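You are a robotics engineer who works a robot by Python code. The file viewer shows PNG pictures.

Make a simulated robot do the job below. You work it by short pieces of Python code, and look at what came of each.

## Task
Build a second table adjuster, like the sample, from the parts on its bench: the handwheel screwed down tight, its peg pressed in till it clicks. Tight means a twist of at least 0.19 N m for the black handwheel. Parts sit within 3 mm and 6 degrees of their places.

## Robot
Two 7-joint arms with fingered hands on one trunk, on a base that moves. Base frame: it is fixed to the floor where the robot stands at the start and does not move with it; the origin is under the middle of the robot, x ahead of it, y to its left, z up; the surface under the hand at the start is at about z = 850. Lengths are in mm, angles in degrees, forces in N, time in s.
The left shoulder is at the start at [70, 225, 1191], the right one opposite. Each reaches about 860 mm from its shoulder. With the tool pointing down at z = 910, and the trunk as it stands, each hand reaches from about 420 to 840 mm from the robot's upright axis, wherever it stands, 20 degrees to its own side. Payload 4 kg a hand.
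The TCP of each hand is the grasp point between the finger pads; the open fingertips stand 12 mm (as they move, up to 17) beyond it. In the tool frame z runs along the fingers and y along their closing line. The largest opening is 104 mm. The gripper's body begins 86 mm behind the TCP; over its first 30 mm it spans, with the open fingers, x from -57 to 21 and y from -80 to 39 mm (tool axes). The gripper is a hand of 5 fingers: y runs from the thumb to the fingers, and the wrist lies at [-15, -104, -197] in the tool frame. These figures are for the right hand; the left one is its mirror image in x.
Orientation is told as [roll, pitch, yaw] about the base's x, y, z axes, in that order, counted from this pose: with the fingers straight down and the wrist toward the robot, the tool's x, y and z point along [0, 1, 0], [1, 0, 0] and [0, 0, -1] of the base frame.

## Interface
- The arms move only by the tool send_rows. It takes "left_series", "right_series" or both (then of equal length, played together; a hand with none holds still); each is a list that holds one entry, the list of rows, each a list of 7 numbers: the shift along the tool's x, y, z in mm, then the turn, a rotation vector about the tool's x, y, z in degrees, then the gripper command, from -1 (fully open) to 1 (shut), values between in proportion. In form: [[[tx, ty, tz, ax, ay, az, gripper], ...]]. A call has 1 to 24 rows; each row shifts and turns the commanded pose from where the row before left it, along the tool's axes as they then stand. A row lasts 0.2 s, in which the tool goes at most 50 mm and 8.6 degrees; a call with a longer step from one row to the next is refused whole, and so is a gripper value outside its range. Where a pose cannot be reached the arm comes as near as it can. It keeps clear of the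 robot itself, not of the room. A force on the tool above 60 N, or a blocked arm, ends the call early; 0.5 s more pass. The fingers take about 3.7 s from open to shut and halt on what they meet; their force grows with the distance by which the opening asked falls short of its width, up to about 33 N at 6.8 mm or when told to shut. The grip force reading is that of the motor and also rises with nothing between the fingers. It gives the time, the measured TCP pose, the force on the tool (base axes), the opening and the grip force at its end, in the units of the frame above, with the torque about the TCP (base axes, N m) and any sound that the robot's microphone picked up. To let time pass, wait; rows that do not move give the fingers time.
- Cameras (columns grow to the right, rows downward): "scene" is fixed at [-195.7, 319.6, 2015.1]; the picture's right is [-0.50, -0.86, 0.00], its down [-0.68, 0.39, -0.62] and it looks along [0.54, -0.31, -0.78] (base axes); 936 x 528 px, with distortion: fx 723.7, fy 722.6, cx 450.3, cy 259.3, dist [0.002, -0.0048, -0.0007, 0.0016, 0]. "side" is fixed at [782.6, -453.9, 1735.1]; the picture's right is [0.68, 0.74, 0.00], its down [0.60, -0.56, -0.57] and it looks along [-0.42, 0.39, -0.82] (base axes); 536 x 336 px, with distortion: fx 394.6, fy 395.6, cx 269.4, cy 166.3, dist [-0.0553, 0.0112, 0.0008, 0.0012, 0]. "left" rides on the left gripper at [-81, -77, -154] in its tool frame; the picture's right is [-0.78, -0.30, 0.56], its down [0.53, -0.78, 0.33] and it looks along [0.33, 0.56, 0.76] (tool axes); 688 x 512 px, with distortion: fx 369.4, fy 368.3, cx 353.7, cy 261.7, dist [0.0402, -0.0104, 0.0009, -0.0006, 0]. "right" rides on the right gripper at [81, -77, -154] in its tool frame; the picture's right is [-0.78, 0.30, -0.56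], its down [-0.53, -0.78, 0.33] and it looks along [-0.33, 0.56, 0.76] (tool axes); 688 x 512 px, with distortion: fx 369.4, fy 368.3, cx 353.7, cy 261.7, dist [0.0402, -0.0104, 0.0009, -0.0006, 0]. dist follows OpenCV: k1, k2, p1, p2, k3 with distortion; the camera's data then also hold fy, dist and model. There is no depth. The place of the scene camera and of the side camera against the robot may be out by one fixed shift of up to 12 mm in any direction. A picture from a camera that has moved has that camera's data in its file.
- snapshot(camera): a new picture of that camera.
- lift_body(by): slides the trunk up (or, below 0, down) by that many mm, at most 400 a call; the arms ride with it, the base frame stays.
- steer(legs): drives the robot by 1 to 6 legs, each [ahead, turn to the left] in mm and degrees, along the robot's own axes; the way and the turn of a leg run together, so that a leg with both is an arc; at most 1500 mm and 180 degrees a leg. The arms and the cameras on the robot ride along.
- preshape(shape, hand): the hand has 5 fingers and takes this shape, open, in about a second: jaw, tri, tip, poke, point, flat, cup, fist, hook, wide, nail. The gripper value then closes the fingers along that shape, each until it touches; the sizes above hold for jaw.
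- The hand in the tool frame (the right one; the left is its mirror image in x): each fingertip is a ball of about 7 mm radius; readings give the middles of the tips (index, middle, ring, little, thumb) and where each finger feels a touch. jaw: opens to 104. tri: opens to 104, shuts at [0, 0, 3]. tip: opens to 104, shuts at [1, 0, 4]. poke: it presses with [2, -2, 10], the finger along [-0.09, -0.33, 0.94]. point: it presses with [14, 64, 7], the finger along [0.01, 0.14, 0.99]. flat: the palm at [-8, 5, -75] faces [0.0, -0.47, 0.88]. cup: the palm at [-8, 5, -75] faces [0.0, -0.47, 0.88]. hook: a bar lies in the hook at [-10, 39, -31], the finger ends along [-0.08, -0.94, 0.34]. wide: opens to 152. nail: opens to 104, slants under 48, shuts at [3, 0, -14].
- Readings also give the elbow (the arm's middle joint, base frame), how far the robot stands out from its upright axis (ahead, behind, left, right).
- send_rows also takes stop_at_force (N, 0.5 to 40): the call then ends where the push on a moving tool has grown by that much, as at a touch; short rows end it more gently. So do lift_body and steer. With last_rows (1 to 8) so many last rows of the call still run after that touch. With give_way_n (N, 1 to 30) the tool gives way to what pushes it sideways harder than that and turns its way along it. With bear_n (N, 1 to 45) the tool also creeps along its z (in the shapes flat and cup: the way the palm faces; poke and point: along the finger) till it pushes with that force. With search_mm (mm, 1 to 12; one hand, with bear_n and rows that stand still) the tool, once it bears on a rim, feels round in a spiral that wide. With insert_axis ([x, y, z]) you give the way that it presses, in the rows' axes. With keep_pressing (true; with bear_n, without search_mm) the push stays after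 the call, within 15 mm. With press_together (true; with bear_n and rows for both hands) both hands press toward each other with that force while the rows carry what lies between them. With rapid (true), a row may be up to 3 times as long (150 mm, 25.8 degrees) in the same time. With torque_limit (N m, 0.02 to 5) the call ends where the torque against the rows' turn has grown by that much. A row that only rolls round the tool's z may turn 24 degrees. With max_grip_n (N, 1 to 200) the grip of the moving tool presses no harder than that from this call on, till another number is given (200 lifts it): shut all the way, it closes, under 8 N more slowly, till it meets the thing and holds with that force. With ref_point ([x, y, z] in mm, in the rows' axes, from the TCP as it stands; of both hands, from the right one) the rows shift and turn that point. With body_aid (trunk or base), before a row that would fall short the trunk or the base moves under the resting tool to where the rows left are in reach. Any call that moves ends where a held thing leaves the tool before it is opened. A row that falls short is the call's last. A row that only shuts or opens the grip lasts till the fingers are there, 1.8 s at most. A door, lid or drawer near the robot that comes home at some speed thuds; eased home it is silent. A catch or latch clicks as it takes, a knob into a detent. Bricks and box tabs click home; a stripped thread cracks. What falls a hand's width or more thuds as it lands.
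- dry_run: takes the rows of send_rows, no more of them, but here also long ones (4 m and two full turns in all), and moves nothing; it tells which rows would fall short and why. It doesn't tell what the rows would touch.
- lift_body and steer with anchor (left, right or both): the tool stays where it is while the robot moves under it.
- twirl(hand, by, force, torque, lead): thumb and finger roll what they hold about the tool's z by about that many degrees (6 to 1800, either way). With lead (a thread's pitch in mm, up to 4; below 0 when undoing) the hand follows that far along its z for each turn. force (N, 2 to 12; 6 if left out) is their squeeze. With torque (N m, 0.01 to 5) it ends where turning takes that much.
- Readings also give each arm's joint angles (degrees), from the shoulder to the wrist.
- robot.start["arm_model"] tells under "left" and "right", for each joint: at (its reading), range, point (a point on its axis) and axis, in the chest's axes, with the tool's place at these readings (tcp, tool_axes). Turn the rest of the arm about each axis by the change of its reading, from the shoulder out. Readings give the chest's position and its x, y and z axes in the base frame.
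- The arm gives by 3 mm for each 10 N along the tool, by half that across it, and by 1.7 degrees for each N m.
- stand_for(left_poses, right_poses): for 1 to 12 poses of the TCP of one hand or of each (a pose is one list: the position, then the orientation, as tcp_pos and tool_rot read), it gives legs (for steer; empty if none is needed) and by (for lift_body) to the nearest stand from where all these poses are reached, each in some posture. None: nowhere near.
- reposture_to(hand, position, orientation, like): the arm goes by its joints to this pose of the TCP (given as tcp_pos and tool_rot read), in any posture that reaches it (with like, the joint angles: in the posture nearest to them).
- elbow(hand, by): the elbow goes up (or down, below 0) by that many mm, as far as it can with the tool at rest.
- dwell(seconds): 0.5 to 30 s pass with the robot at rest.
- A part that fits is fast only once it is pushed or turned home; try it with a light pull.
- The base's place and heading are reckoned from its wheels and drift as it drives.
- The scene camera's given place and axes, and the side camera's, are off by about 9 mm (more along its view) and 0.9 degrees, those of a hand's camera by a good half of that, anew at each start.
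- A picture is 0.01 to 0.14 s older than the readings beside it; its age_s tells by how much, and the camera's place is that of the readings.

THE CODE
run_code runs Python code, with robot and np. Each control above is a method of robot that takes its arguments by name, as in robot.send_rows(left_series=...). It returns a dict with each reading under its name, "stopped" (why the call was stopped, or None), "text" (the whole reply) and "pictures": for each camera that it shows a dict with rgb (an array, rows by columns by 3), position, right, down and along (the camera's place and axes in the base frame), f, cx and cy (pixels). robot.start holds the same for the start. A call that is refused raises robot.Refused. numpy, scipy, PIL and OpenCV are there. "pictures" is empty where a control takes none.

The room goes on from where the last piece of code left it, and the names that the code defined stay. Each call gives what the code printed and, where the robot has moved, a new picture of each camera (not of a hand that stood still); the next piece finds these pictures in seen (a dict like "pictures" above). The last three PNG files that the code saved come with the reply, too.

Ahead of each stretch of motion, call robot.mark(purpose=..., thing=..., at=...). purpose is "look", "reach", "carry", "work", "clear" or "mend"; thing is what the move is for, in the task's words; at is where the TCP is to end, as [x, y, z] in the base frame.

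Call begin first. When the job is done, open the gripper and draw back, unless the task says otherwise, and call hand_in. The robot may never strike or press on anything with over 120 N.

Request:
begin()

```text
The code runs in /workdir/runs/start0.
clock: 0.0
left_tcp_pos: [605.2, 150.7, 1108.5]
left_tool_rot: [0.1, 0.1, 0.0]
left_force: [0.7, 0.4, 0.8]
left_ft_torque: [0.01, -0.05, 0.02]
left_opening: 103.6
left_gripper_force: 0.1
left_shape: jaw
left_fingertips: [[-6.1, 57.7, 2.5], [11.0, 60.2, 4.1], [27.9, 60.0, -0.3], [43.0, 57.4, -18.6], [0.2, -58.7, 1.7]]
left_joint angles: [63.0, 14.5, -25.0, 98.2, 25.4, -115.1, 29.1]
left_elbow: [364.3, 297.0, 1060.6]
right_tcp_pos: [419.0, -367.7, 1156.5]
right_tool_rot: [0.0, 0.0, 0.0]
right_force: [0.7, 0.6, 0.4]
right_ft_torque: [0.0, 0.01, 0.0]
right_opening: 103.8
right_gripper_force: 0.0
right_shape: jaw
right_fingertips: [[6.1, 57.9, 2.8], [-11.2, 58.9, 3.4], [-28.2, 59.2, -0.1], [-42.8, 57.6, -18.9], [-0.3, -59.1, 2.1]]
right_joint angles: [20.9, 108.2, 2.7, 124.7, 96.9, -68.6, 36.4]
right_elbow: [53.5, -539.1, 1292.9]
trunk travel left (down, up): [-686.0, 254.0]
robot x, y, heading: [-0.4, 3.3, -0.1]
stands out: [681.0, 270.0, 369.0, 616.0]
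chest position: [0.1, 0.4, 1189.7]
chest axes: [[1.0, 0.0, -0.0002], [0.0, 1.0, 0.0001], [0.0002, -0.0001, 1.0]]
at 0 s; pictures: scene, right, left, side
```

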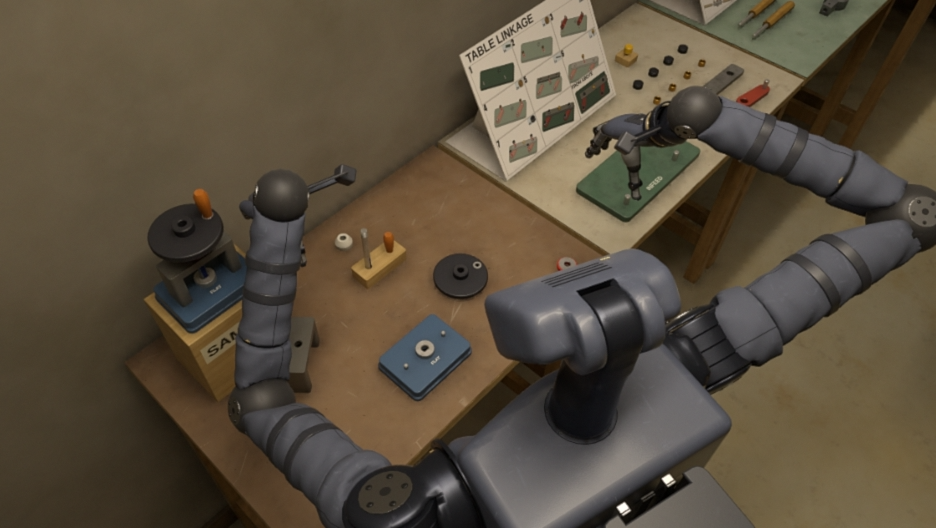

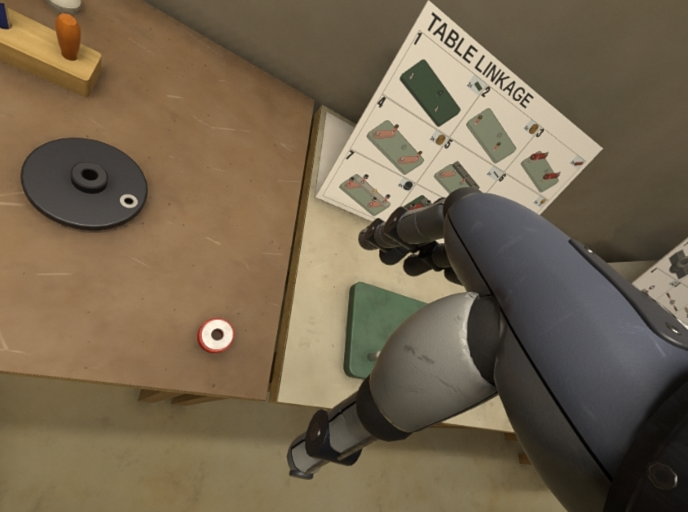

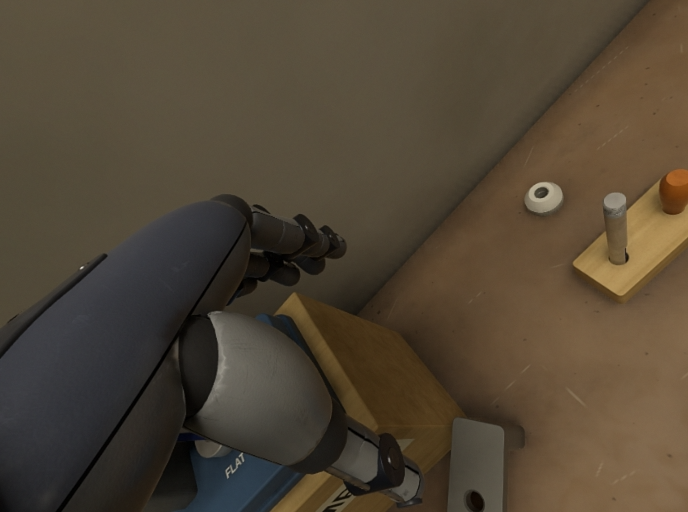

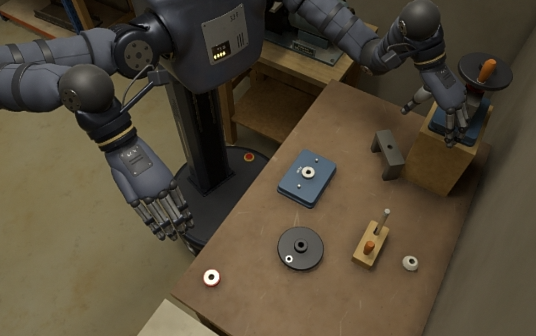

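```python
from PIL import Image
import cv2
print(robot.start.keys())
P=robot.start['pictures']
for k,v in P.items(): print(k,{a:b for a,b in v.items() if a!='rgb'})
def crop(p,box,s,name):
    im=Image.fromarray(p['rgb'] if isinstance(p,dict) else p).crop(box)
    im=im.resize((int(im.width*s),int(im.height*s)),Image.BICUBIC); im.save(name)
crop(P['scene'],(120,160,340,420),4,'a.png')
crop(P['scene'],(310,200,610,420),4,'b.png')
crop(P['side'],(260,30,536,300),4,'c.png')
print(robot.start['arm_model'])
```

```text
dict_keys(['stopped', 'text', 'clock', 'left_tcp_pos', 'left_tool_rot', 'left_force', 'left_ft_torque', 'left_opening', 'left_gripper_force', 'left_shape', 'left_fingertips', 'left_joint angles', 'left_elbow', 'right_tcp_pos', 'right_tool_rot', 'right_force', 'right_ft_torque', 'right_opening', 'right_gripper_force', 'right_shape', 'right_fingertips', 'right_joint angles', 'right_elbow', 'trunk travel left (down, up)', 'robot x, y, heading', 'stands out', 'chest position', 'chest axes', 'pictures', 'arm_model'])
scene {'position': array([-195.7,  319.6, 2015.1]), 'right': array([-0.5035, -0.864 ,  0.    ]), 'down': array([-0.6757,  0.3937, -0.6232]), 'along': array([ 0.5385, -0.3138, -0.782 ]), 'f': 723.7, 'cx': 450.3, 'cy': 259.3, 'fy': 722.6, 'dist': array([ 0.002 , -0.0048, -0.0007,  0.0016,  0.    ]), 'model': 'radial', 'age_s': 0.027}
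right {'position': array([ 341.8, -287.1, 1310.8]), 'right': array([ 0.2943, -0.7755,  0.5586]), 'down': array([-0.7765, -0.5348, -0.3332]), 'along': array([ 0.5571, -0.3356, -0.7596]), 'f': 369.4, 'cx': 353.7, 'cy': 261.7, 'fy': 368.3, 'dist': array([ 0.0402, -0.0104,  0.0009, -0.0006,  0.    ]), 'model': 'radial', 'age_s': 0.038}
left {'position': array([ 528.1,   71.5, 1262. ]), 'right': array([-0.2963, -0.7762, -0.5565]), 'down': array([-0.7771,  0.5347, -0.332 ]), 'along': array([ 0.5553,  0.3341, -0.7617]), 'f': 369.4, 'cx': 353.7, 'cy': 261.7, 'fy': 368.3, 'dist': array([ 0.0402, -0.0104,  0.0009, -0.0006,  0.    ]), 'model': 'radial', 'age_s': 0.039}
side {'position': array([ 782.6, -453.9, 1735.1]), 'right': array([0.6767, 0.7363, 0.    ]), 'down': array([ 0.6049, -0.5559, -0.5702]), 'along': array([-0.4198,  0.3858, -0.8215]), 'f': 394.6, 'cx': 269.4, 'cy': 166.3, 'fy': 395.6, 'dist': array([-0.0553,  0.0112,  0.0008,  0.0012,  0.    ]), 'model': 'radial', 'age_s': 0.041}
{'left': {'at': [62.99, 14.51, -24.96, 98.16, 25.44, -115.06, 29.07], 'range': [[-66.0, 170.0], [-23.0, 147.0], [-147.0, 147.0], [2.0, 144.0], [-164.0, 164.0], [-115.0, 115.0], [-172.0, 172.0]], 'point': [[69.8, 155.1, 0.1], [69.8, 225.1, 0.1], [155.2, 249.9, -43.5], [364.6, 299.7, -129.8], [420.6, 259.8, -55.6], [500.4, 167.1, 116.1], [533.4, 167.1, 72.2]], 'axis': [[0.0, -1.0, 0.0001], [0.454, 0.0001, 0.891], [-0.8626, -0.2506, 0.4396], [0.0108, -0.8777, -0.4791], [-0.3783, 0.4399, -0.8145], [-0.3878, -0.8743, -0.2921], [-0.6012, -0.0003, 0.7991]], 'slides': [False, False, False, False, False, False, False], 'tcp': [604.7, 152.1, -81.2], 'tool_axes': [[-0.0006, 1.0, -0.0001], [1.0, 0.0006, -0.0008], [-0.0008, -0.0001, -1.0]]}, 'right': {'at': [20.85, 108.21, 2.66, 124.73, 96.94, -68.62, 36.44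], 'range': [[-66.0, 170.0], [-23.0, 147.0], [-147.0, 147.0], [2.0, 144.0], [-164.0, 164.0], [-115.0, 115.0], [-172.0, 172.0]], 'point': [[69.8, -154.9, 0.1], [69.8, -224.9, 0.1], [58.8, -318.9, 29.0], [51.4, -538.0, 104.5], [141.2, -498.6, 129.6], [313.5, -382.0, 163.3], [346.7, -382.0, 119.4]], 'axis': [[0.0, -1.0, 0.0001], [-0.9344, 0.0, -0.3561], [-0.1113, -0.9499, 0.2922], [-0.3812, 0.3123, 0.8701], [0.8177, 0.553, 0.1597], [0.4742, -0.8045, 0.3577], [0.6019, -0.0002, -0.7986]], 'slides': [False, False, False, False, False, False, False], 'tcp': [418.0, -367.1, -33.9], 'tool_axes': [[0.0002, 1.0, -0.0002], [1.0, -0.0002, 0.0001], [0.0001, -0.0002, -1.0]]}}
at 0 s; pictures: a.png, b.png, c.png
```

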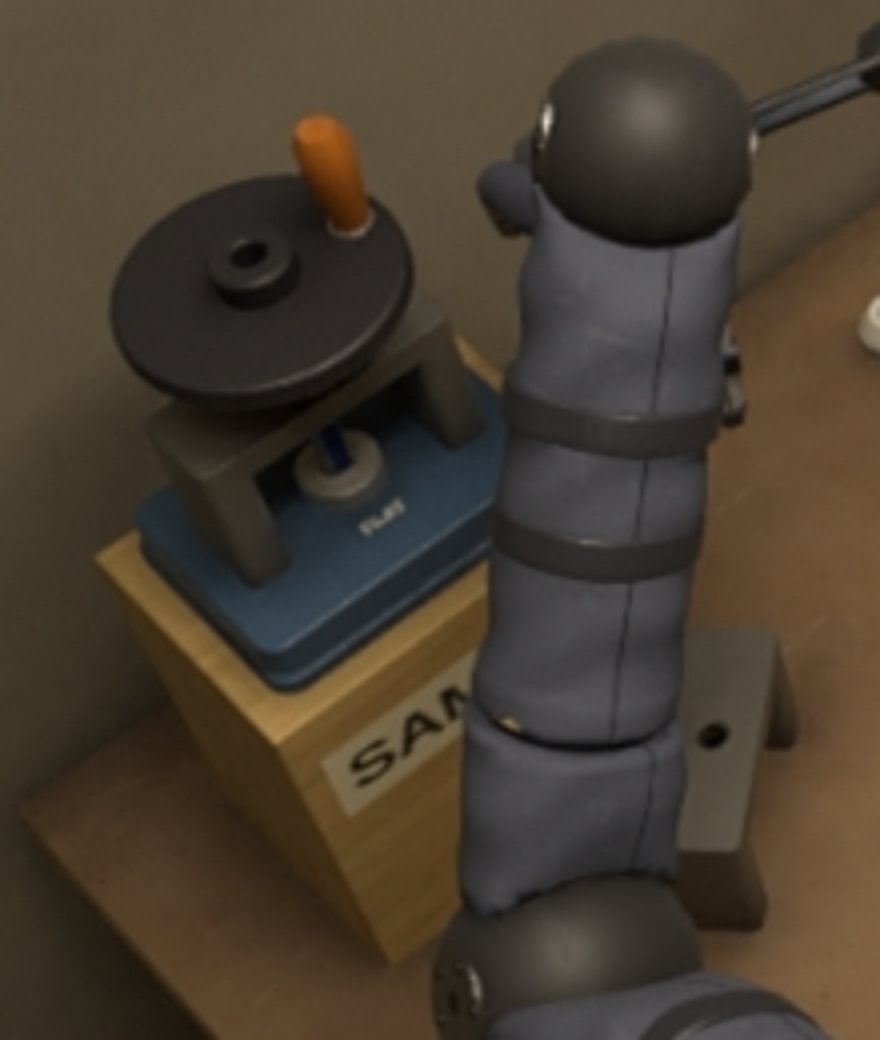

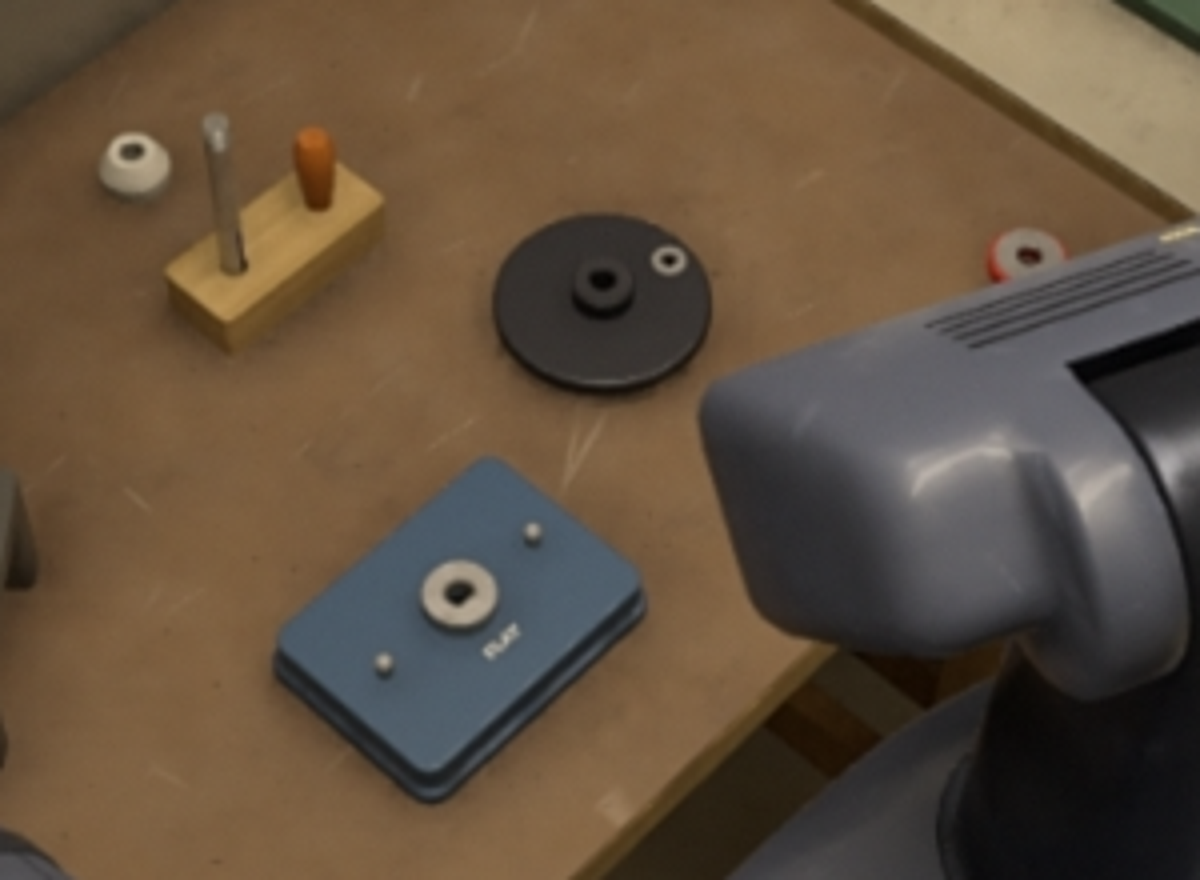

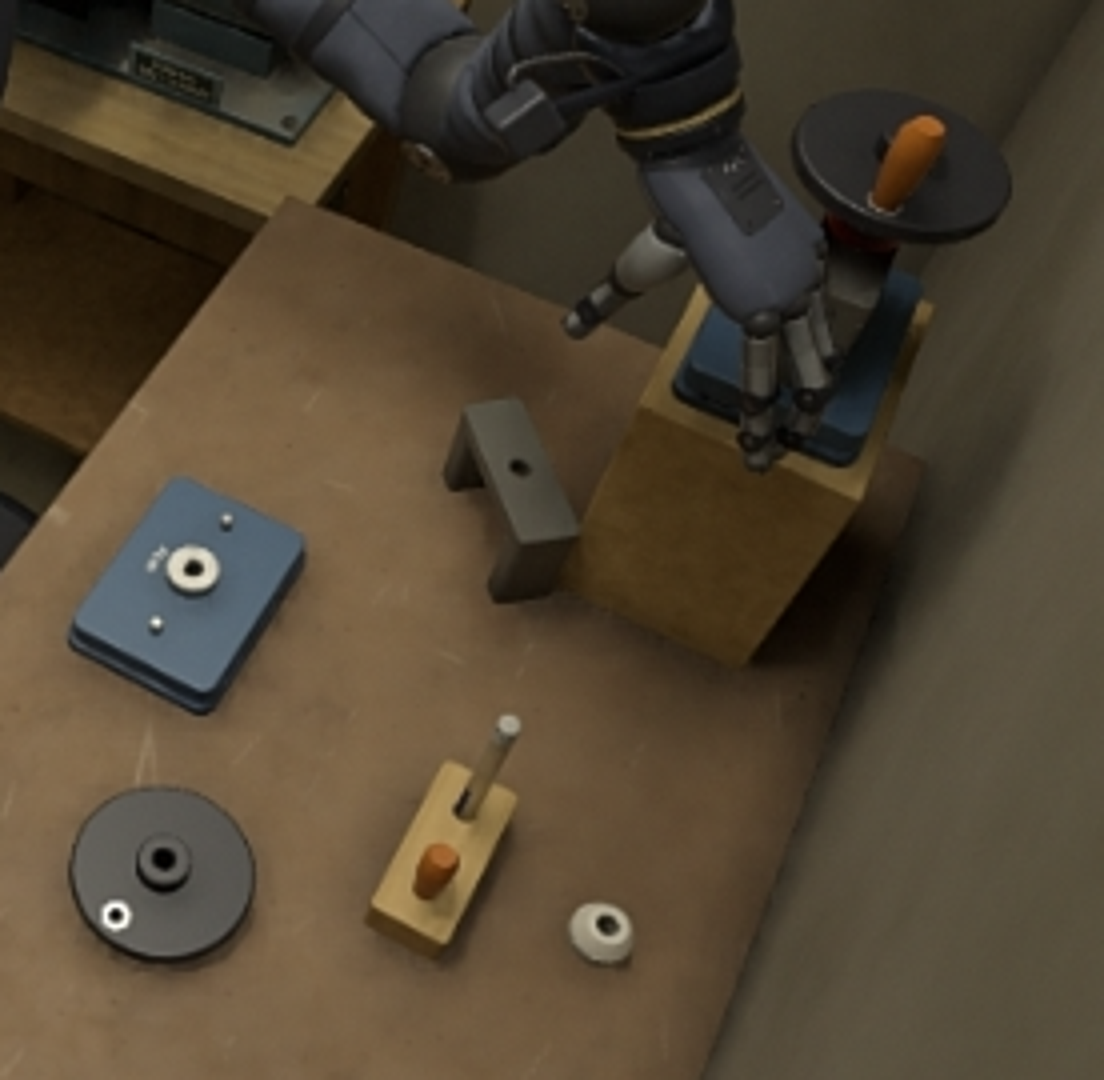

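```python
def snap(cam,n=4):
    ims=[]
    for i in range(n):
        r=robot.snapshot(camera=cam)
        p=r['pictures'][cam]; ims.append(p['rgb'].astype(float))
    p=dict(p); p['rgb']=np.clip(np.mean(ims,0)+.5,0,255).astype(np.uint8); p['f32']=np.mean(ims,0)
    return p
S0={c:snap(c,6) for c in ['scene','side','left','right']}
def crop(p,box,s,name,gain=1,gamma=1):
    a=(p['f32'] if 'f32' in p else p['rgb']).astype(np.float32)
    x0,y0,x1,y1=box
    a=a[y0:y1,x0:x1]
    a=cv2.resize(a,None,fx=s,fy=s,interpolation=cv2.INTER_CUBIC)
    a=np.clip(a/255*gain,0,1)**gamma*255
    Image.fromarray(a.astype(np.uint8)).save(name)
    return a.astype(np.uint8)
crop(S0['side'],(420,40,530,160),9,'a.png',1.3,0.7)
crop(S0['left'],(500,140,688,320),5,'b.png')
crop(S0['right'],(0,0,260,370),3,'c.png')
```

```text
at 0 s; pictures: a.png, b.png, c.png
```

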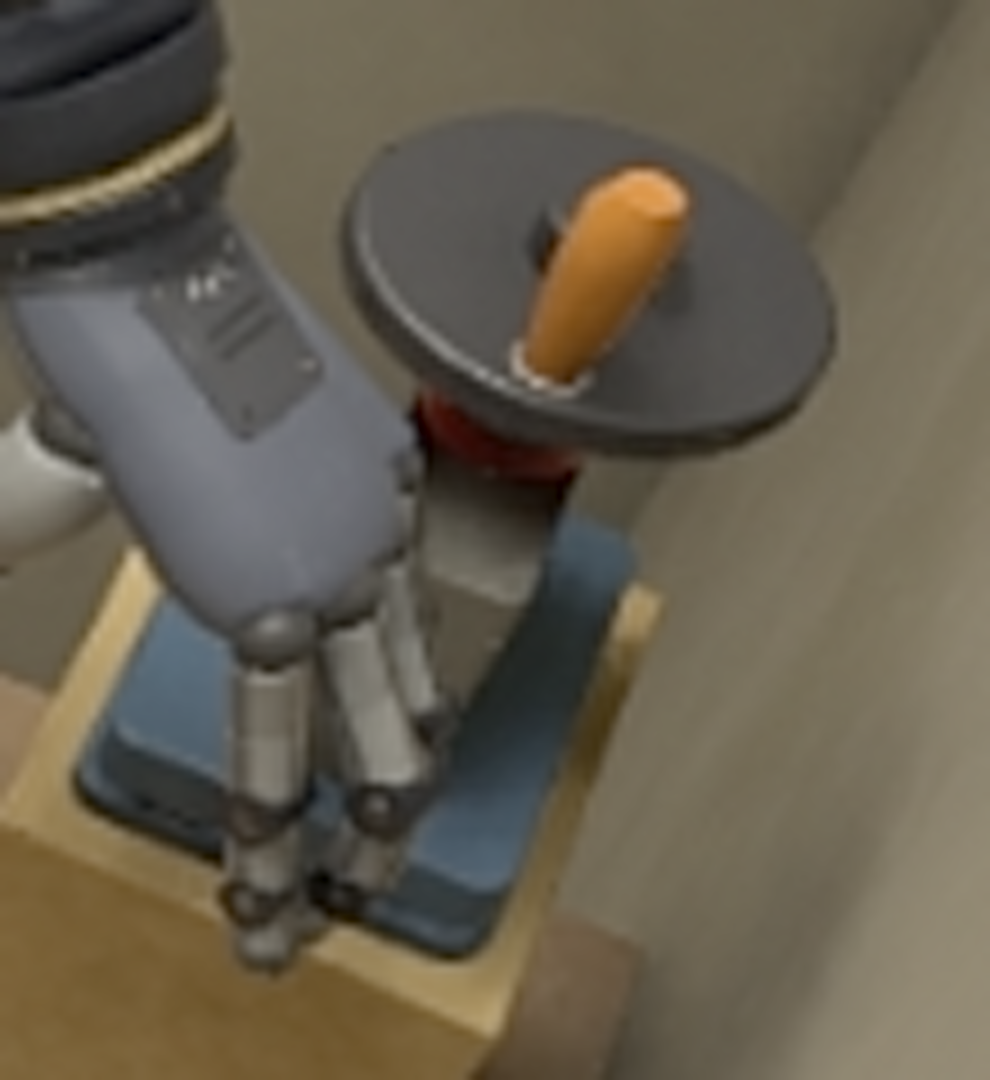

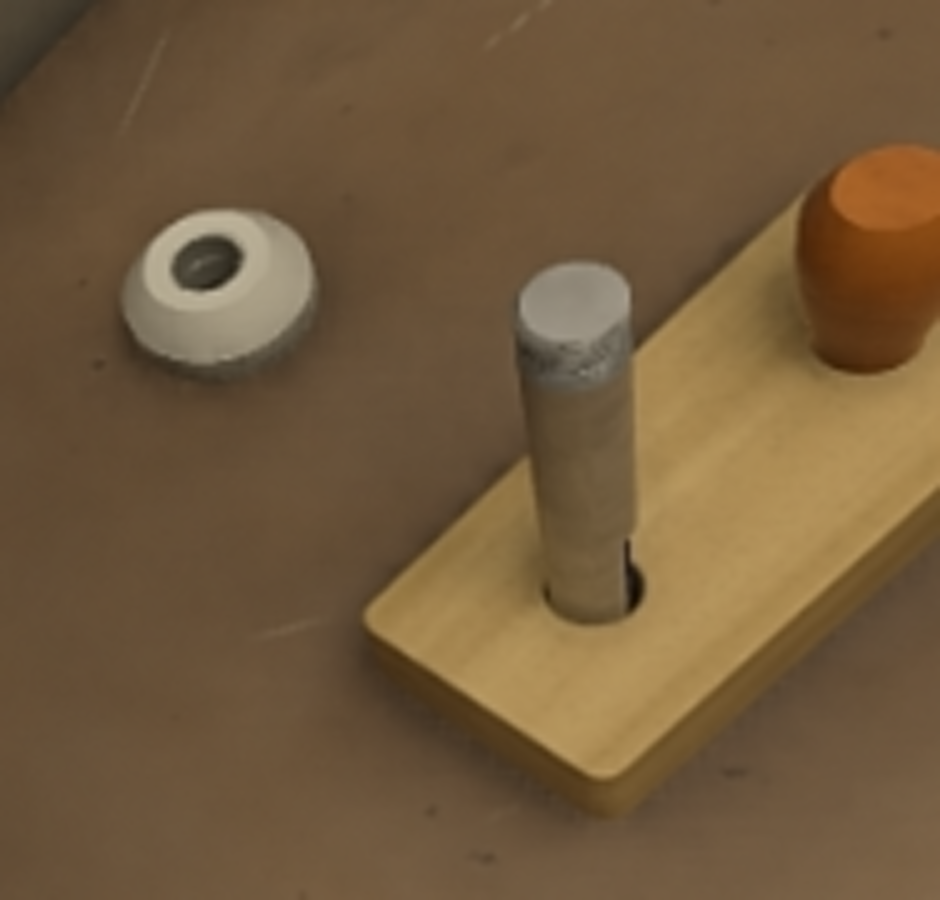

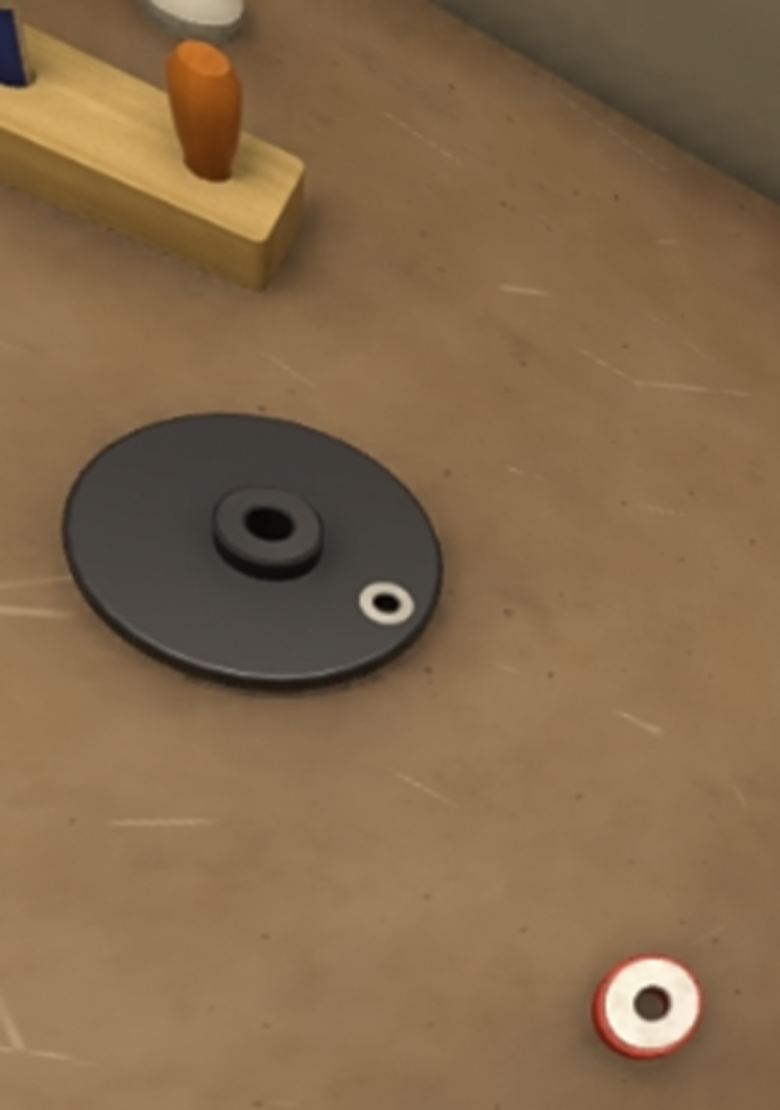

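```python
from scipy.spatial.transform import Rotation as Rot
from scipy.optimize import least_squares
np.set_printoptions(precision=2,suppress=True,linewidth=160)
def K(p): return np.array([[p['f'],0,p['cx']],[0,p['fy'],p['cy']],[0,0,1.]])
def camR(p):
    M=np.array([p['right'],p['down'],p['along']],float).T
    u,s,vt=np.linalg.svd(M); return u@vt
def ray(p,uv):
    x=cv2.undistortPoints(np.array([[uv]],float),K(p),np.array(p['dist'],float))[0,0]
    d=camR(p)@np.array([x[0],x[1],1]); return np.array(p['position'],float),d/np.linalg.norm(d)
def proj(p,X):
    X=np.atleast_2d(np.array(X,float)); Xc=(X-p['position'])@camR(p)
    uv,_=cv2.projectPoints(Xc,np.zeros(3),np.zeros(3),K(p),np.array(p['dist'],float))
    return uv[:,0].squeeze()
def onz(p,uv,z):
    o,d=ray(p,uv); return o+d*(z-o[2])/d[2]
def tri(obs):
    A=np.zeros((3,3));b=np.zeros(3)
    for p,uv in obs:
        o,d=ray(p,uv);M=np.eye(3)-np.outer(d,d);A+=M;b+=M@o
    X=np.linalg.solve(A,b)
    return X,[np.round(proj(p,X)-uv,1).tolist() for p,uv in obs]
def uvc(box,s,x,y): return (box[0]+(x+.5)/s-.5, box[1]+(y+.5)/s-.5)
sa=lambda x,y:uvc((120,160),4,x,y); sb=lambda x,y:uvc((310,200),4,x,y); sc=lambda x,y:uvc((260,30),4,x,y)
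lb=lambda x,y:uvc((500,140),5,x,y); rc=lambda x,y:uvc((0,0),3,x,y); sd=lambda x,y:uvc((420,40),9,x,y)
O={
'cone':dict(scene=sb(132,151),side=sc(607,923),left=lb(207,262)),
'shaft':dict(scene=sb(216,123),side=sc(509,724),left=lb(574,302)),
'peg':dict(scene=sb(314,136),side=sc(441,855),left=lb(893,188),right=rc(202,58)),
'hub':dict(scene=sb(603,279),side=sc(163,858),right=rc(268,522)),
'peghole':dict(scene=sb(668,260),side=sc(116,914),right=rc(386,602)),
'red':dict(scene=sb(1029,256),side=(211.3,277.2),right=rc(652,1002)),
'boss':dict(scene=sb(459,592),side=sc(193,567)),
'dowL':dict(scene=sb(384,662),side=sc(226,520)),
'dowR':dict(scene=sb(533,531),side=sc(156,624)),
'brhole':dict(scene=sa(712,736),side=sc(519,466),left=(475,500)),
'speg':dict(scene=sa(319,132),side=sd(652,195)),
'blk1':dict(scene=sb(166,273),side=sc(517,795),left=lb(362,618)),
'blk2':dict(scene=sb(228,322),side=sc(449,761),left=lb(606,780)),
'blk3':dict(scene=sb(384,200),side=sc(371,903),right=rc(261,240)),
'blk4':dict(side=sc(442,942),right=rc(304,163)),
}
for k,o in O.items(): print(k,*tri([(S0[c],uv) for c,uv in o.items()]))
```

```text
cone [755.15  16.07 866.77] [[3.7, -0.3], [-0.5, -0.0], [-8.8, 1.7]]
shaft [653.65   5.14 985.27] [[3.8, -0.7], [-1.2, -0.4], [-16.5, 2.3]]
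peg [669.87 -51.48 927.56] [[4.0, -1.1], [-0.6, -0.4], [-15.2, 1.2], [-2.7, 0.0]]
hub [ 557.39 -146.54  873.28] [[1.7, -0.4], [0.6, 1.2], [-5.0, -1.5]]
peghole [ 560.18 -187.31  860.09] [[1.9, -0.6], [0.5, 1.4], [-5.4, -1.7]]
red [ 472.13 -348.8   858.16] [[2.0, -1.1], [-0.3, 1.2], [-5.2, -1.8]]
boss [427.97   9.55 884.18] [[0.6, 0.1], [0.4, -0.1]]
dowL [414.9   55.23 880.14] [[0.7, 0.2], [0.5, -0.1]]
dowR [441.3  -37.2  880.84] [[0.7, 0.1], [0.5, -0.1]]
brhole [526.07 205.34 916.43] [[3.6, 1.2], [-1.5, -0.7], [-12.4, -8.8]]
speg [ 637.14  265.32 1236.21] [[0.5, 0.3], [0.4, -0.2]]
blk1 [668.3   37.59 874.05] [[3.5, -0.4], [-1.2, -0.2], [-11.4, 0.4]]
blk2 [624.23  24.51 875.25] [[3.6, -0.5], [-1.8, -0.6], [-15.1, -1.6]]
blk3 [658.68 -76.6  872.66] [[1.7, -0.7], [1.2, 1.0], [-4.5, -0.6]]
blk4 [699.3  -69.94 881.17] [[-0.3, 0.4], [-0.9, -0.9]]
at 0 s; pictures: none, as the robot has not moved
```

```python
crop(S0['left'],(172,0,688,512),2.5,'a.png',1.3,0.9)
crop(S0['scene'],(110,130,620,460),3,'b.png',1.3,0.9)
crop(S0['side'],(160,70,510,336),4,'c.png',1.3,0.9)
for h in ['left','right']:
    R0=np.array([[0,1,0],[1,0,0],[0,0,-1.]]).T
    R=Rot.from_euler('xyz',robot.start[h+'_tool_rot'],degrees=True).as_matrix()@R0
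    T=np.array(robot.start[h+'_fingertips'])@R.T+robot.start[h+'_tcp_pos']
    for c in [h,'scene','side']: print(h,c,proj(S0[c],T).round(1).tolist())
```

```text
left left [[337.1, 238.3], [316.2, 251.8], [291.5, 264.3], [252.5, 271.2], [400.0, 453.3]]
left scene [[284.8, 210.8], [275.0, 214.3], [265.1, 216.3], [254.9, 213.3], [308.6, 258.1]]
left side [[445.6, 143.6], [450.9, 140.4], [456.0, 134.7], [462.3, 124.4], [401.4, 110.4]]
right right [[370.2, 240.4], [391.5, 255.1], [415.5, 267.6], [454.6, 272.6], [307.4, 456.0]]
right scene [[595.2, 151.7], [602.9, 148.2], [610.9, 143.2], [620.1, 132.6], [642.1, 192.5]]
right side [[184.3, 224.8], [176.1, 231.9], [167.0, 237.7], [156.0, 237.7], [142.4, 182.1]]
at 0 s; pictures: a.png, b.png, c.png
```

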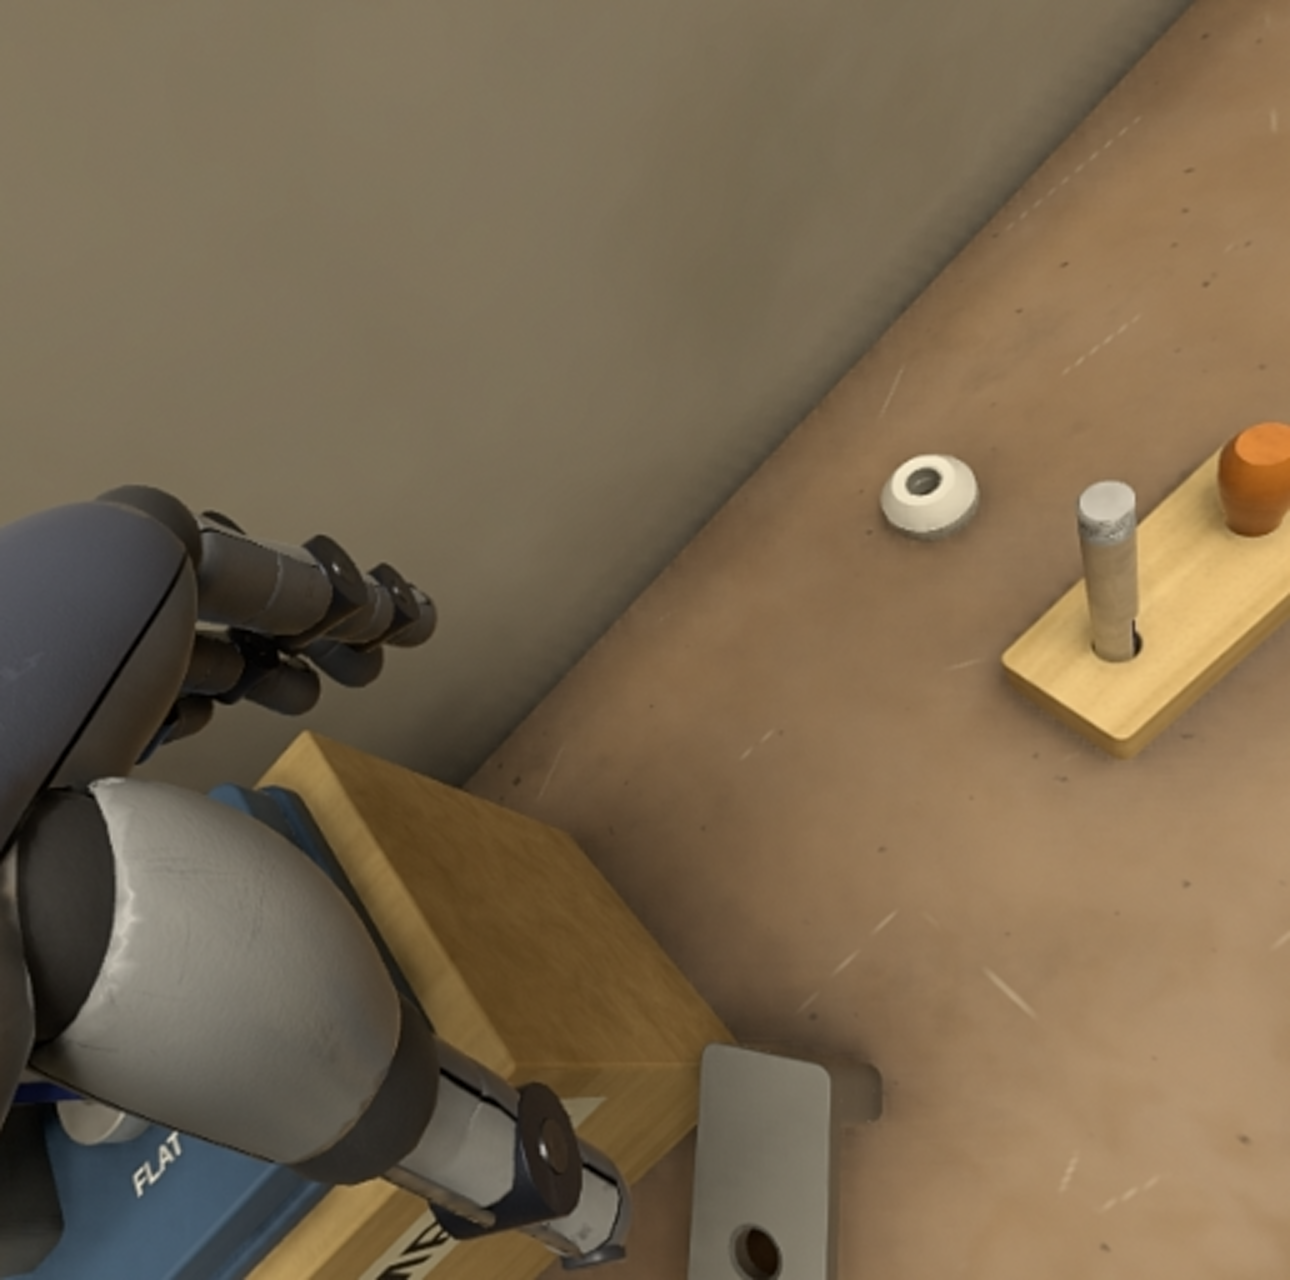

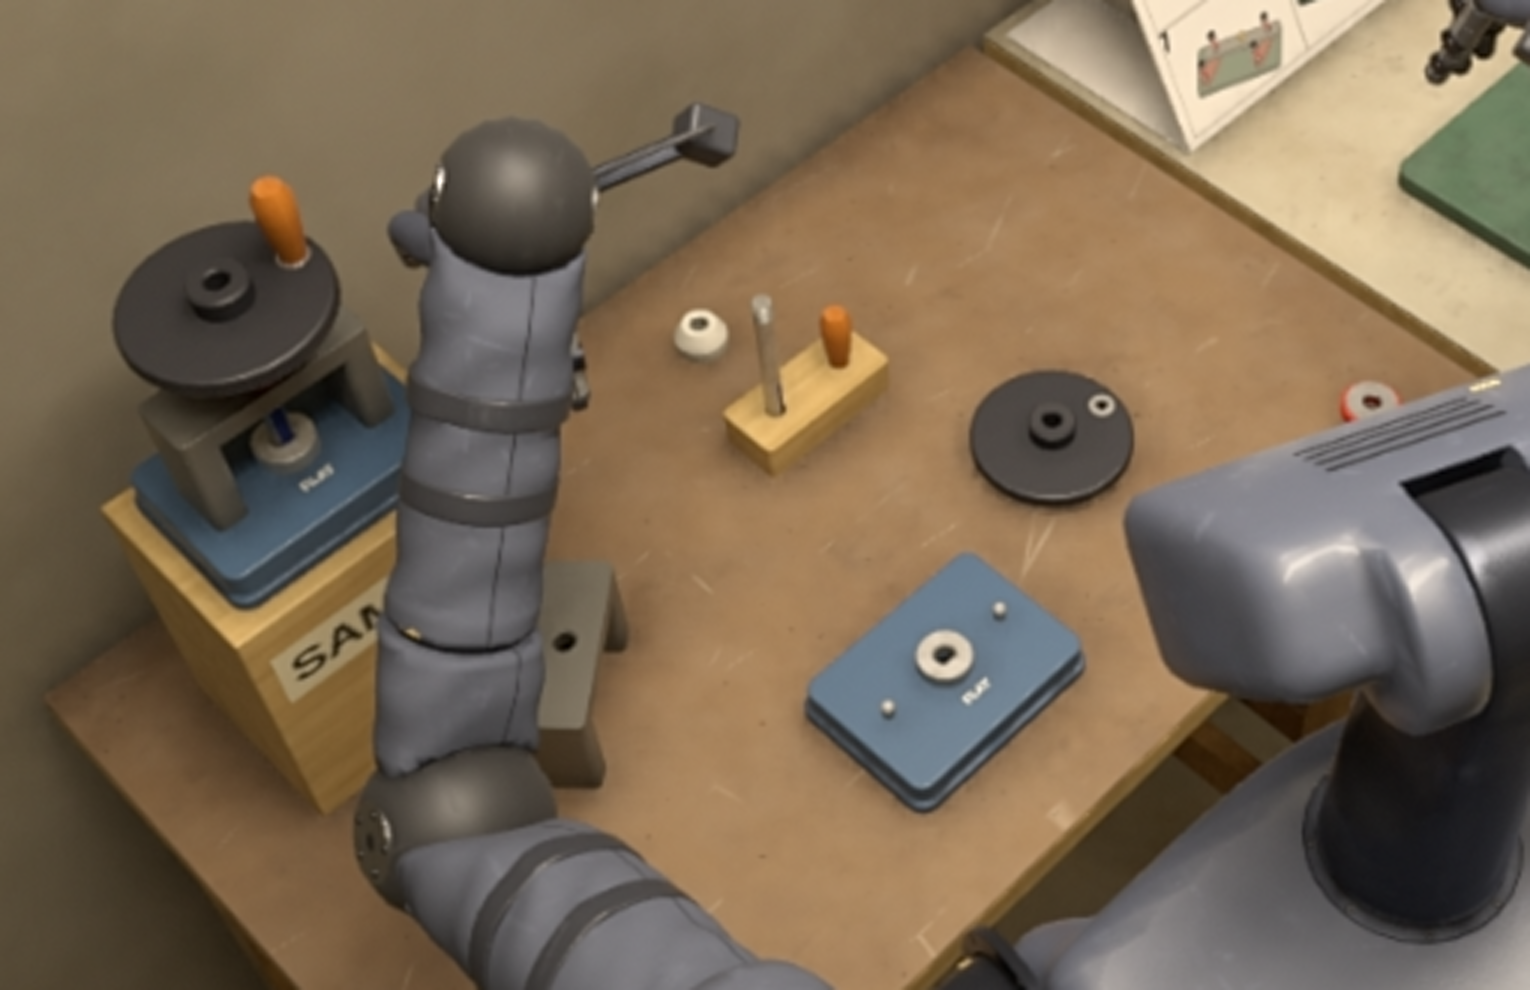

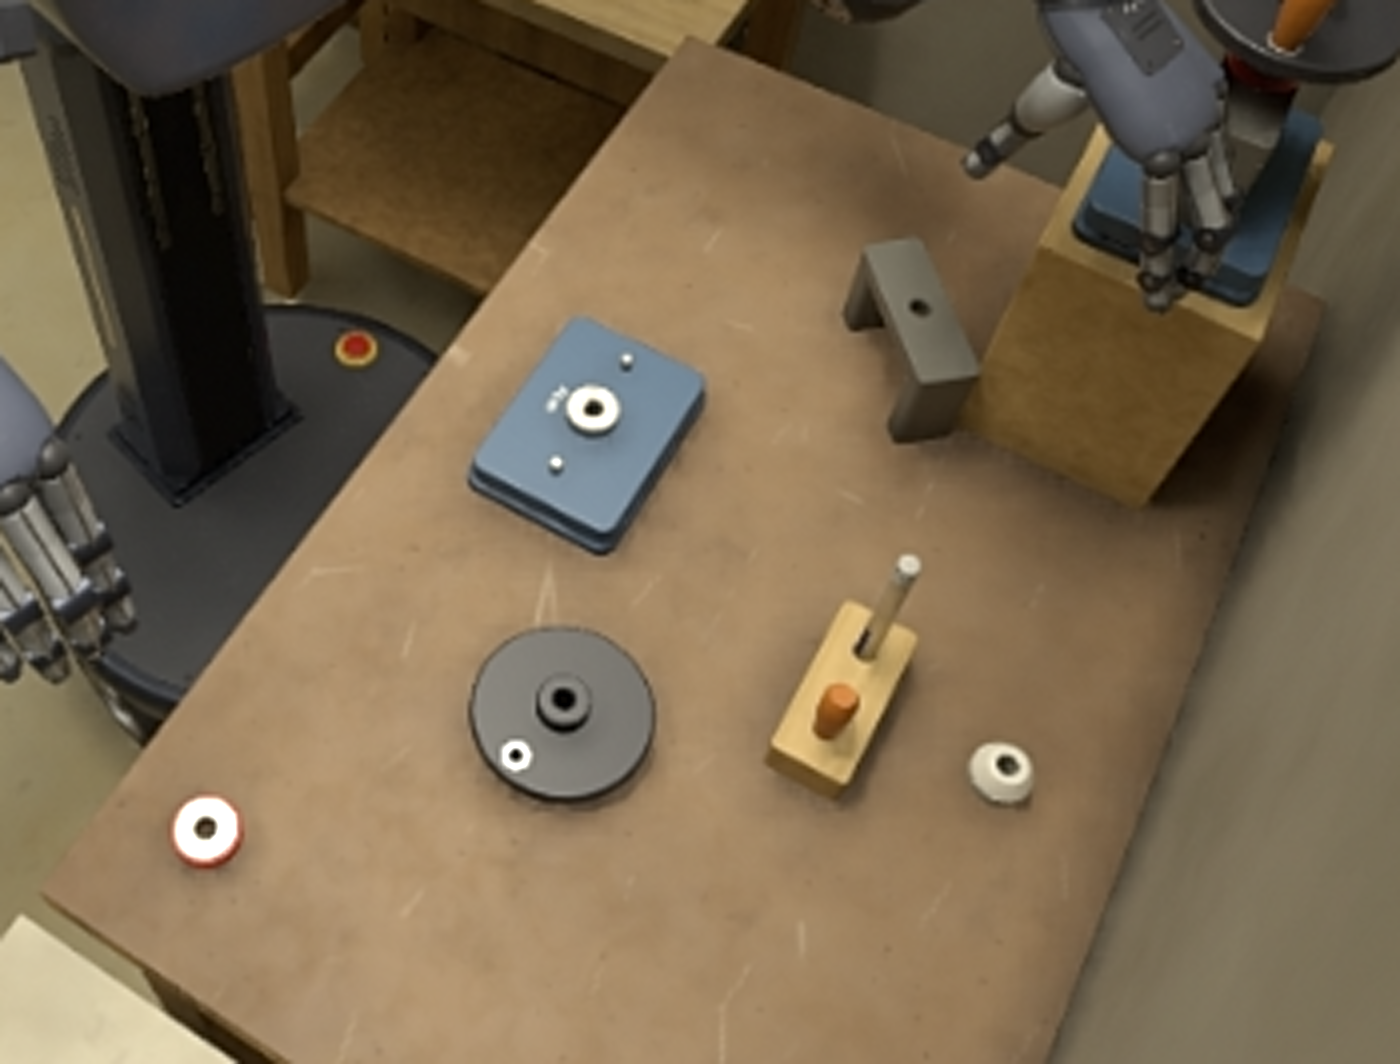

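```python
R0=np.array([[0,1,0],[1,0,0],[0,0,-1.]]).T
def toolR(rpy): return Rot.from_euler('xyz',rpy,degrees=True).as_matrix()@R0
def rpyof(R): return Rot.from_matrix(R@R0.T).as_euler('xyz',degrees=True)
for c in S0: S0[c]['cam']=c
CAL={c:np.zeros(6) for c in S0}
def cor(p,cal=None):
    d=(cal or CAL)[p['cam']]
    R=camR(p); R2=R@Rot.from_rotvec(np.radians(d[3:])).as_matrix()
    q=dict(p); q['position']=np.array(p['position'])+R@d[:3]; q['right'],q['down'],q['along']=R2.T
    return q
la=lambda x,y:uvc((172,0),2.5,x,y); s3=lambda x,y:uvc((110,130),3,x,y); d4=lambda x,y:uvc((160,70),4,x,y)
OBS=[]  # (name,pic,uv,sigma)
for k,o in O.items():
    for c,uv in o.items():
        if k=='brhole' and c=='left': uv=la(755,1251)
        if k=='red' and c=='side': uv=d4(205,828)
        OBS.append((k,S0[c],uv,1.0 if k.startswith('blk') or 'peg' in k and k!='peghole' else 0.4))
def add(name,sig=0.7,**kw):
    for c,uv in kw.items(): OBS.append((name,S0[c],uv,sig))
add('T_s1',1,scene=s3(704,584),left=la(1010,993),side=d4(852,497))
add('T_s2',1,scene=s3(911,275),side=d4(801,936),right=rc(523,290))
add('T_s3',1,scene=s3(1206,345),side=d4(412,905),right=rc(640,722))
add('T_c1',1.5,scene=s3(47,700),side=d4(1325,300))
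add('T_pl1',1,side=d4(1143,504),left=la(563,829))
add('pl_top1',1,side=d4(1260,339),left=la(305,731))
add('pl_top2',1,side=d4(1039,245),left=la(514,1066))
add('pl_top3',1,side=d4(1334,146),scene=s3(103,509))
add('br1',1,side=d4(921,384),left=la(830,1064),scene=s3(612,563))
add('br2',1,side=d4(980,375),left=la(703,1044))
add('br3',1,side=d4(863,245),scene=s3(588,726))
add('Lthumb',1.5,side=d4(974,165))
add('Lindex',1.5,side=d4(1157,296))
add('Rthumb',1.5,scene=(636,194.5))
add('Rindex',1.5,scene=s3(1438,70))
KNOWN={}
for h in ['left','right']:
    T=np.array(robot.start[h+'_fingertips'])@toolR(robot.start[h+'_tool_rot']).T+robot.start[h+'_tcp_pos']
    KNOWN[h[0].upper()+'thumb']=(T[4],np.ones(3)*1.5); KNOWN[h[0].upper()+'index']=(T[0],np.ones(3)*1.5)
SAMEZ=[('dowL','dowR'),('blk1','blk2'),('blk2','blk3'),('blk3','blk4'),('pl_top1','pl_top2'),('pl_top1','pl_top3'),('br1','brhole'),('br2','brhole'),('br3','brhole')]
ZT=[850,4.]
def fproj(Xc,p):
    x=Xc[:,0]/Xc[:,2];y=Xc[:,1]/Xc[:,2];k1,k2,p1,p2,k3=p['dist'];r2=x*x+y*y;g=1+k1*r2+k2*r2*r2
    return np.c_[p['f']*(x*g+2*p1*x*y+p2*(r2+2*x*x))+p['cx'],p['fy']*(y*g+p1*(r2+2*y*y)+2*p2*x*y)+p['cy']]
PT={}
def BA(verbose=True):
    global CAL,PT,ZTAB
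    names=sorted({o[0] for o in OBS}); cams=list(CAL); idx={n:i for i,n in enumerate(names)}
    X0=[]
    for n in names:
        ob=[(cor(o[1]),o[2]) for o in OBS if o[0]==n]
        X0.append(PT[n] if n in PT else KNOWN[n][0] if n in KNOWN else onz(*ob[0],850) if (n.startswith('T_') or len(ob)<2) else tri(ob)[0])
    groups={}
    for o in OBS: groups.setdefault(id(o[1]),[]).append(o)
    G=[(g[0][1],camR(g[0][1]),np.array([idx[o[0]] for o in g]),np.array([o[2] for o in g]),np.array([o[3] for o in g])) for g in groups.values()]
    x0=np.r_[np.concatenate([CAL[c] for c in cams]),850,np.zeros(6*len(G)),np.ravel(X0)]
    n0=25+6*len(G)
    def f(x,det=False):
        cal={c:x[6*i:6*i+6] for i,c in enumerate(cams)}; zt=x[24]; X=x[n0:].reshape(-1,3); r=[];D=[]
        for j,(p,R,ii,uv,sg) in enumerate(G):
            e=x[25+6*j:31+6*j]; d=cal[p['cam']]+e
            R2=R@Rot.from_rotvec(np.radians(d[3:])).as_matrix()
            res=fproj((X[ii]-p['position']-R@d[:3])@R2,p)-uv; D.append(res)
            r.append((res/sg[:,None]).ravel())
            r.append(e/(np.array([.4,.4,.4,.06,.06,.06]) if p['cam'] in('left','right') else np.array([.02,.02,.02,.002,.002,.002])))
        if det: return D
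        for c in cams: r.append(cal[c]/(np.array([3,3,3,.35,.35,.35]) if c in('left','right') else np.array([8,8,10,.6,.6,.6])))
        for n,(v,s) in KNOWN.items():
            if n in idx: r.append((X[idx[n]]-v)/s)
        r.append([(X[idx[a],2]-X[idx[b],2])/.4 for a,b in SAMEZ])
        r.append([(X[idx[n],2]-zt)/.2 for n in names if n.startswith('T_')]+[(zt-ZT[0])/ZT[1]])
        return np.concatenate(r)
    s=least_squares(f,x0,loss='soft_l1',f_scale=2,x_scale='jac'); x=s.x
    CAL={c:x[6*i:6*i+6] for i,c in enumerate(cams)}; ZTAB=x[24]; PT=dict(zip(names,x[n0:].reshape(-1,3)))
    sd_=np.sqrt(np.diag(np.linalg.pinv(s.jac.T@s.jac)))
    print('cost',s.cost,'n',len(s.fun)-len(x),'zt',ZTAB,sd_[24])
    for i,c in enumerate(cams): print(c,CAL[c],sd_[6*i:6*i+6])
    if verbose:
        for n in names:
            if not n.startswith('T_'): print(n,PT[n],sd_[n0+3*idx[n]:n0+3*idx[n]+3])
    for (p,R,ii,uv,sg),res in zip(G,f(x,True)):
        for i,r_,s_ in zip(ii,res,sg):
            if np.abs(r_).max()>2.5*s_: print('  outlier',p['cam'],names[i],r_)
BA()
```

```text
cost 10.868972176393351 n 78 zt 850.311849226187 2.88519200137355
scene [ 4.56  0.38  2.64  0.17  0.29 -0.11] [5.42 5.53 5.4  0.25 0.24 0.2 ]
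side [-1.7  -0.37 -4.52 -0.01 -0.39 -0.34] [4.5  4.95 3.61 0.31 0.28 0.23]
left [-0.21 -1.44  6.87  0.22 -0.09  0.19] [1.99 2.11 2.2  0.27 0.26 0.23]
right [-0.57  0.98 -0.94 -0.24 -0.15  0.01] [2.25 2.29 2.2  0.26 0.27 0.24]
Lindex [ 662.69  144.89 1106.2 ] [1.41 1.45 1.46]
Lthumb [ 545.91  150.67 1106.9 ] [1.45 1.45 1.45]
Rindex [ 477.17 -361.64 1153.95] [1.41 1.4  1.43]
Rthumb [ 359.92 -368.07 1154.47] [1.39 1.4  1.43]
blk1 [665.69  32.64 879.59] [2.42 2.22 3.06]
blk2 [621.59  19.58 879.6 ] [2.26 2.14 3.05]
blk3 [652.26 -83.47 879.63] [2.49 2.11 3.04]
blk4 [695.48 -71.22 879.66] [2.74 2.28 3.06]
boss [423.59  -0.18 890.14] [2.07 1.94 2.95]
br1 [563.02 150.26 921.93] [2.18 2.37 2.83]
br2 [583.22 185.94 921.93] [2.29 2.58 2.84]
br3 [466.44 209.11 921.97] [2.7  2.86 2.83]
brhole [525.06 198.21 921.96] [2.15 2.45 2.81]
cone [751.55  11.5  872.12] [2.51 2.2  3.1 ]
dowL [410.38  45.32 886.48] [2.11 2.03 2.85]
dowR [437.15 -46.71 886.5 ] [2.04 1.88 2.85]
hub [ 551.75 -152.85  880.31] [2.08 1.79 2.82]
peg [667.4  -54.25 929.04] [2.24 1.98 2.81]
peghole [ 554.9  -193.52  866.52] [2.16 1.81 2.94]
pl_top1 [ 704.98  232.22 1036.96] [2.65 3.06 3.02]
pl_top2 [ 579.38  195.35 1036.95] [2.06 2.66 3.04]
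pl_top3 [ 656.59  396.87 1036.97] [3.09 3.57 3.02]
red [ 467.56 -353.79  863.72] [2.23 2.13 3.19]
shaft [651.35   0.99 988.13] [2.03 1.92 2.47]
speg [ 630.56  255.81 1240.72] [2.67 3.1  2.75]
at 0 s; pictures: none, as the robot has not moved
```

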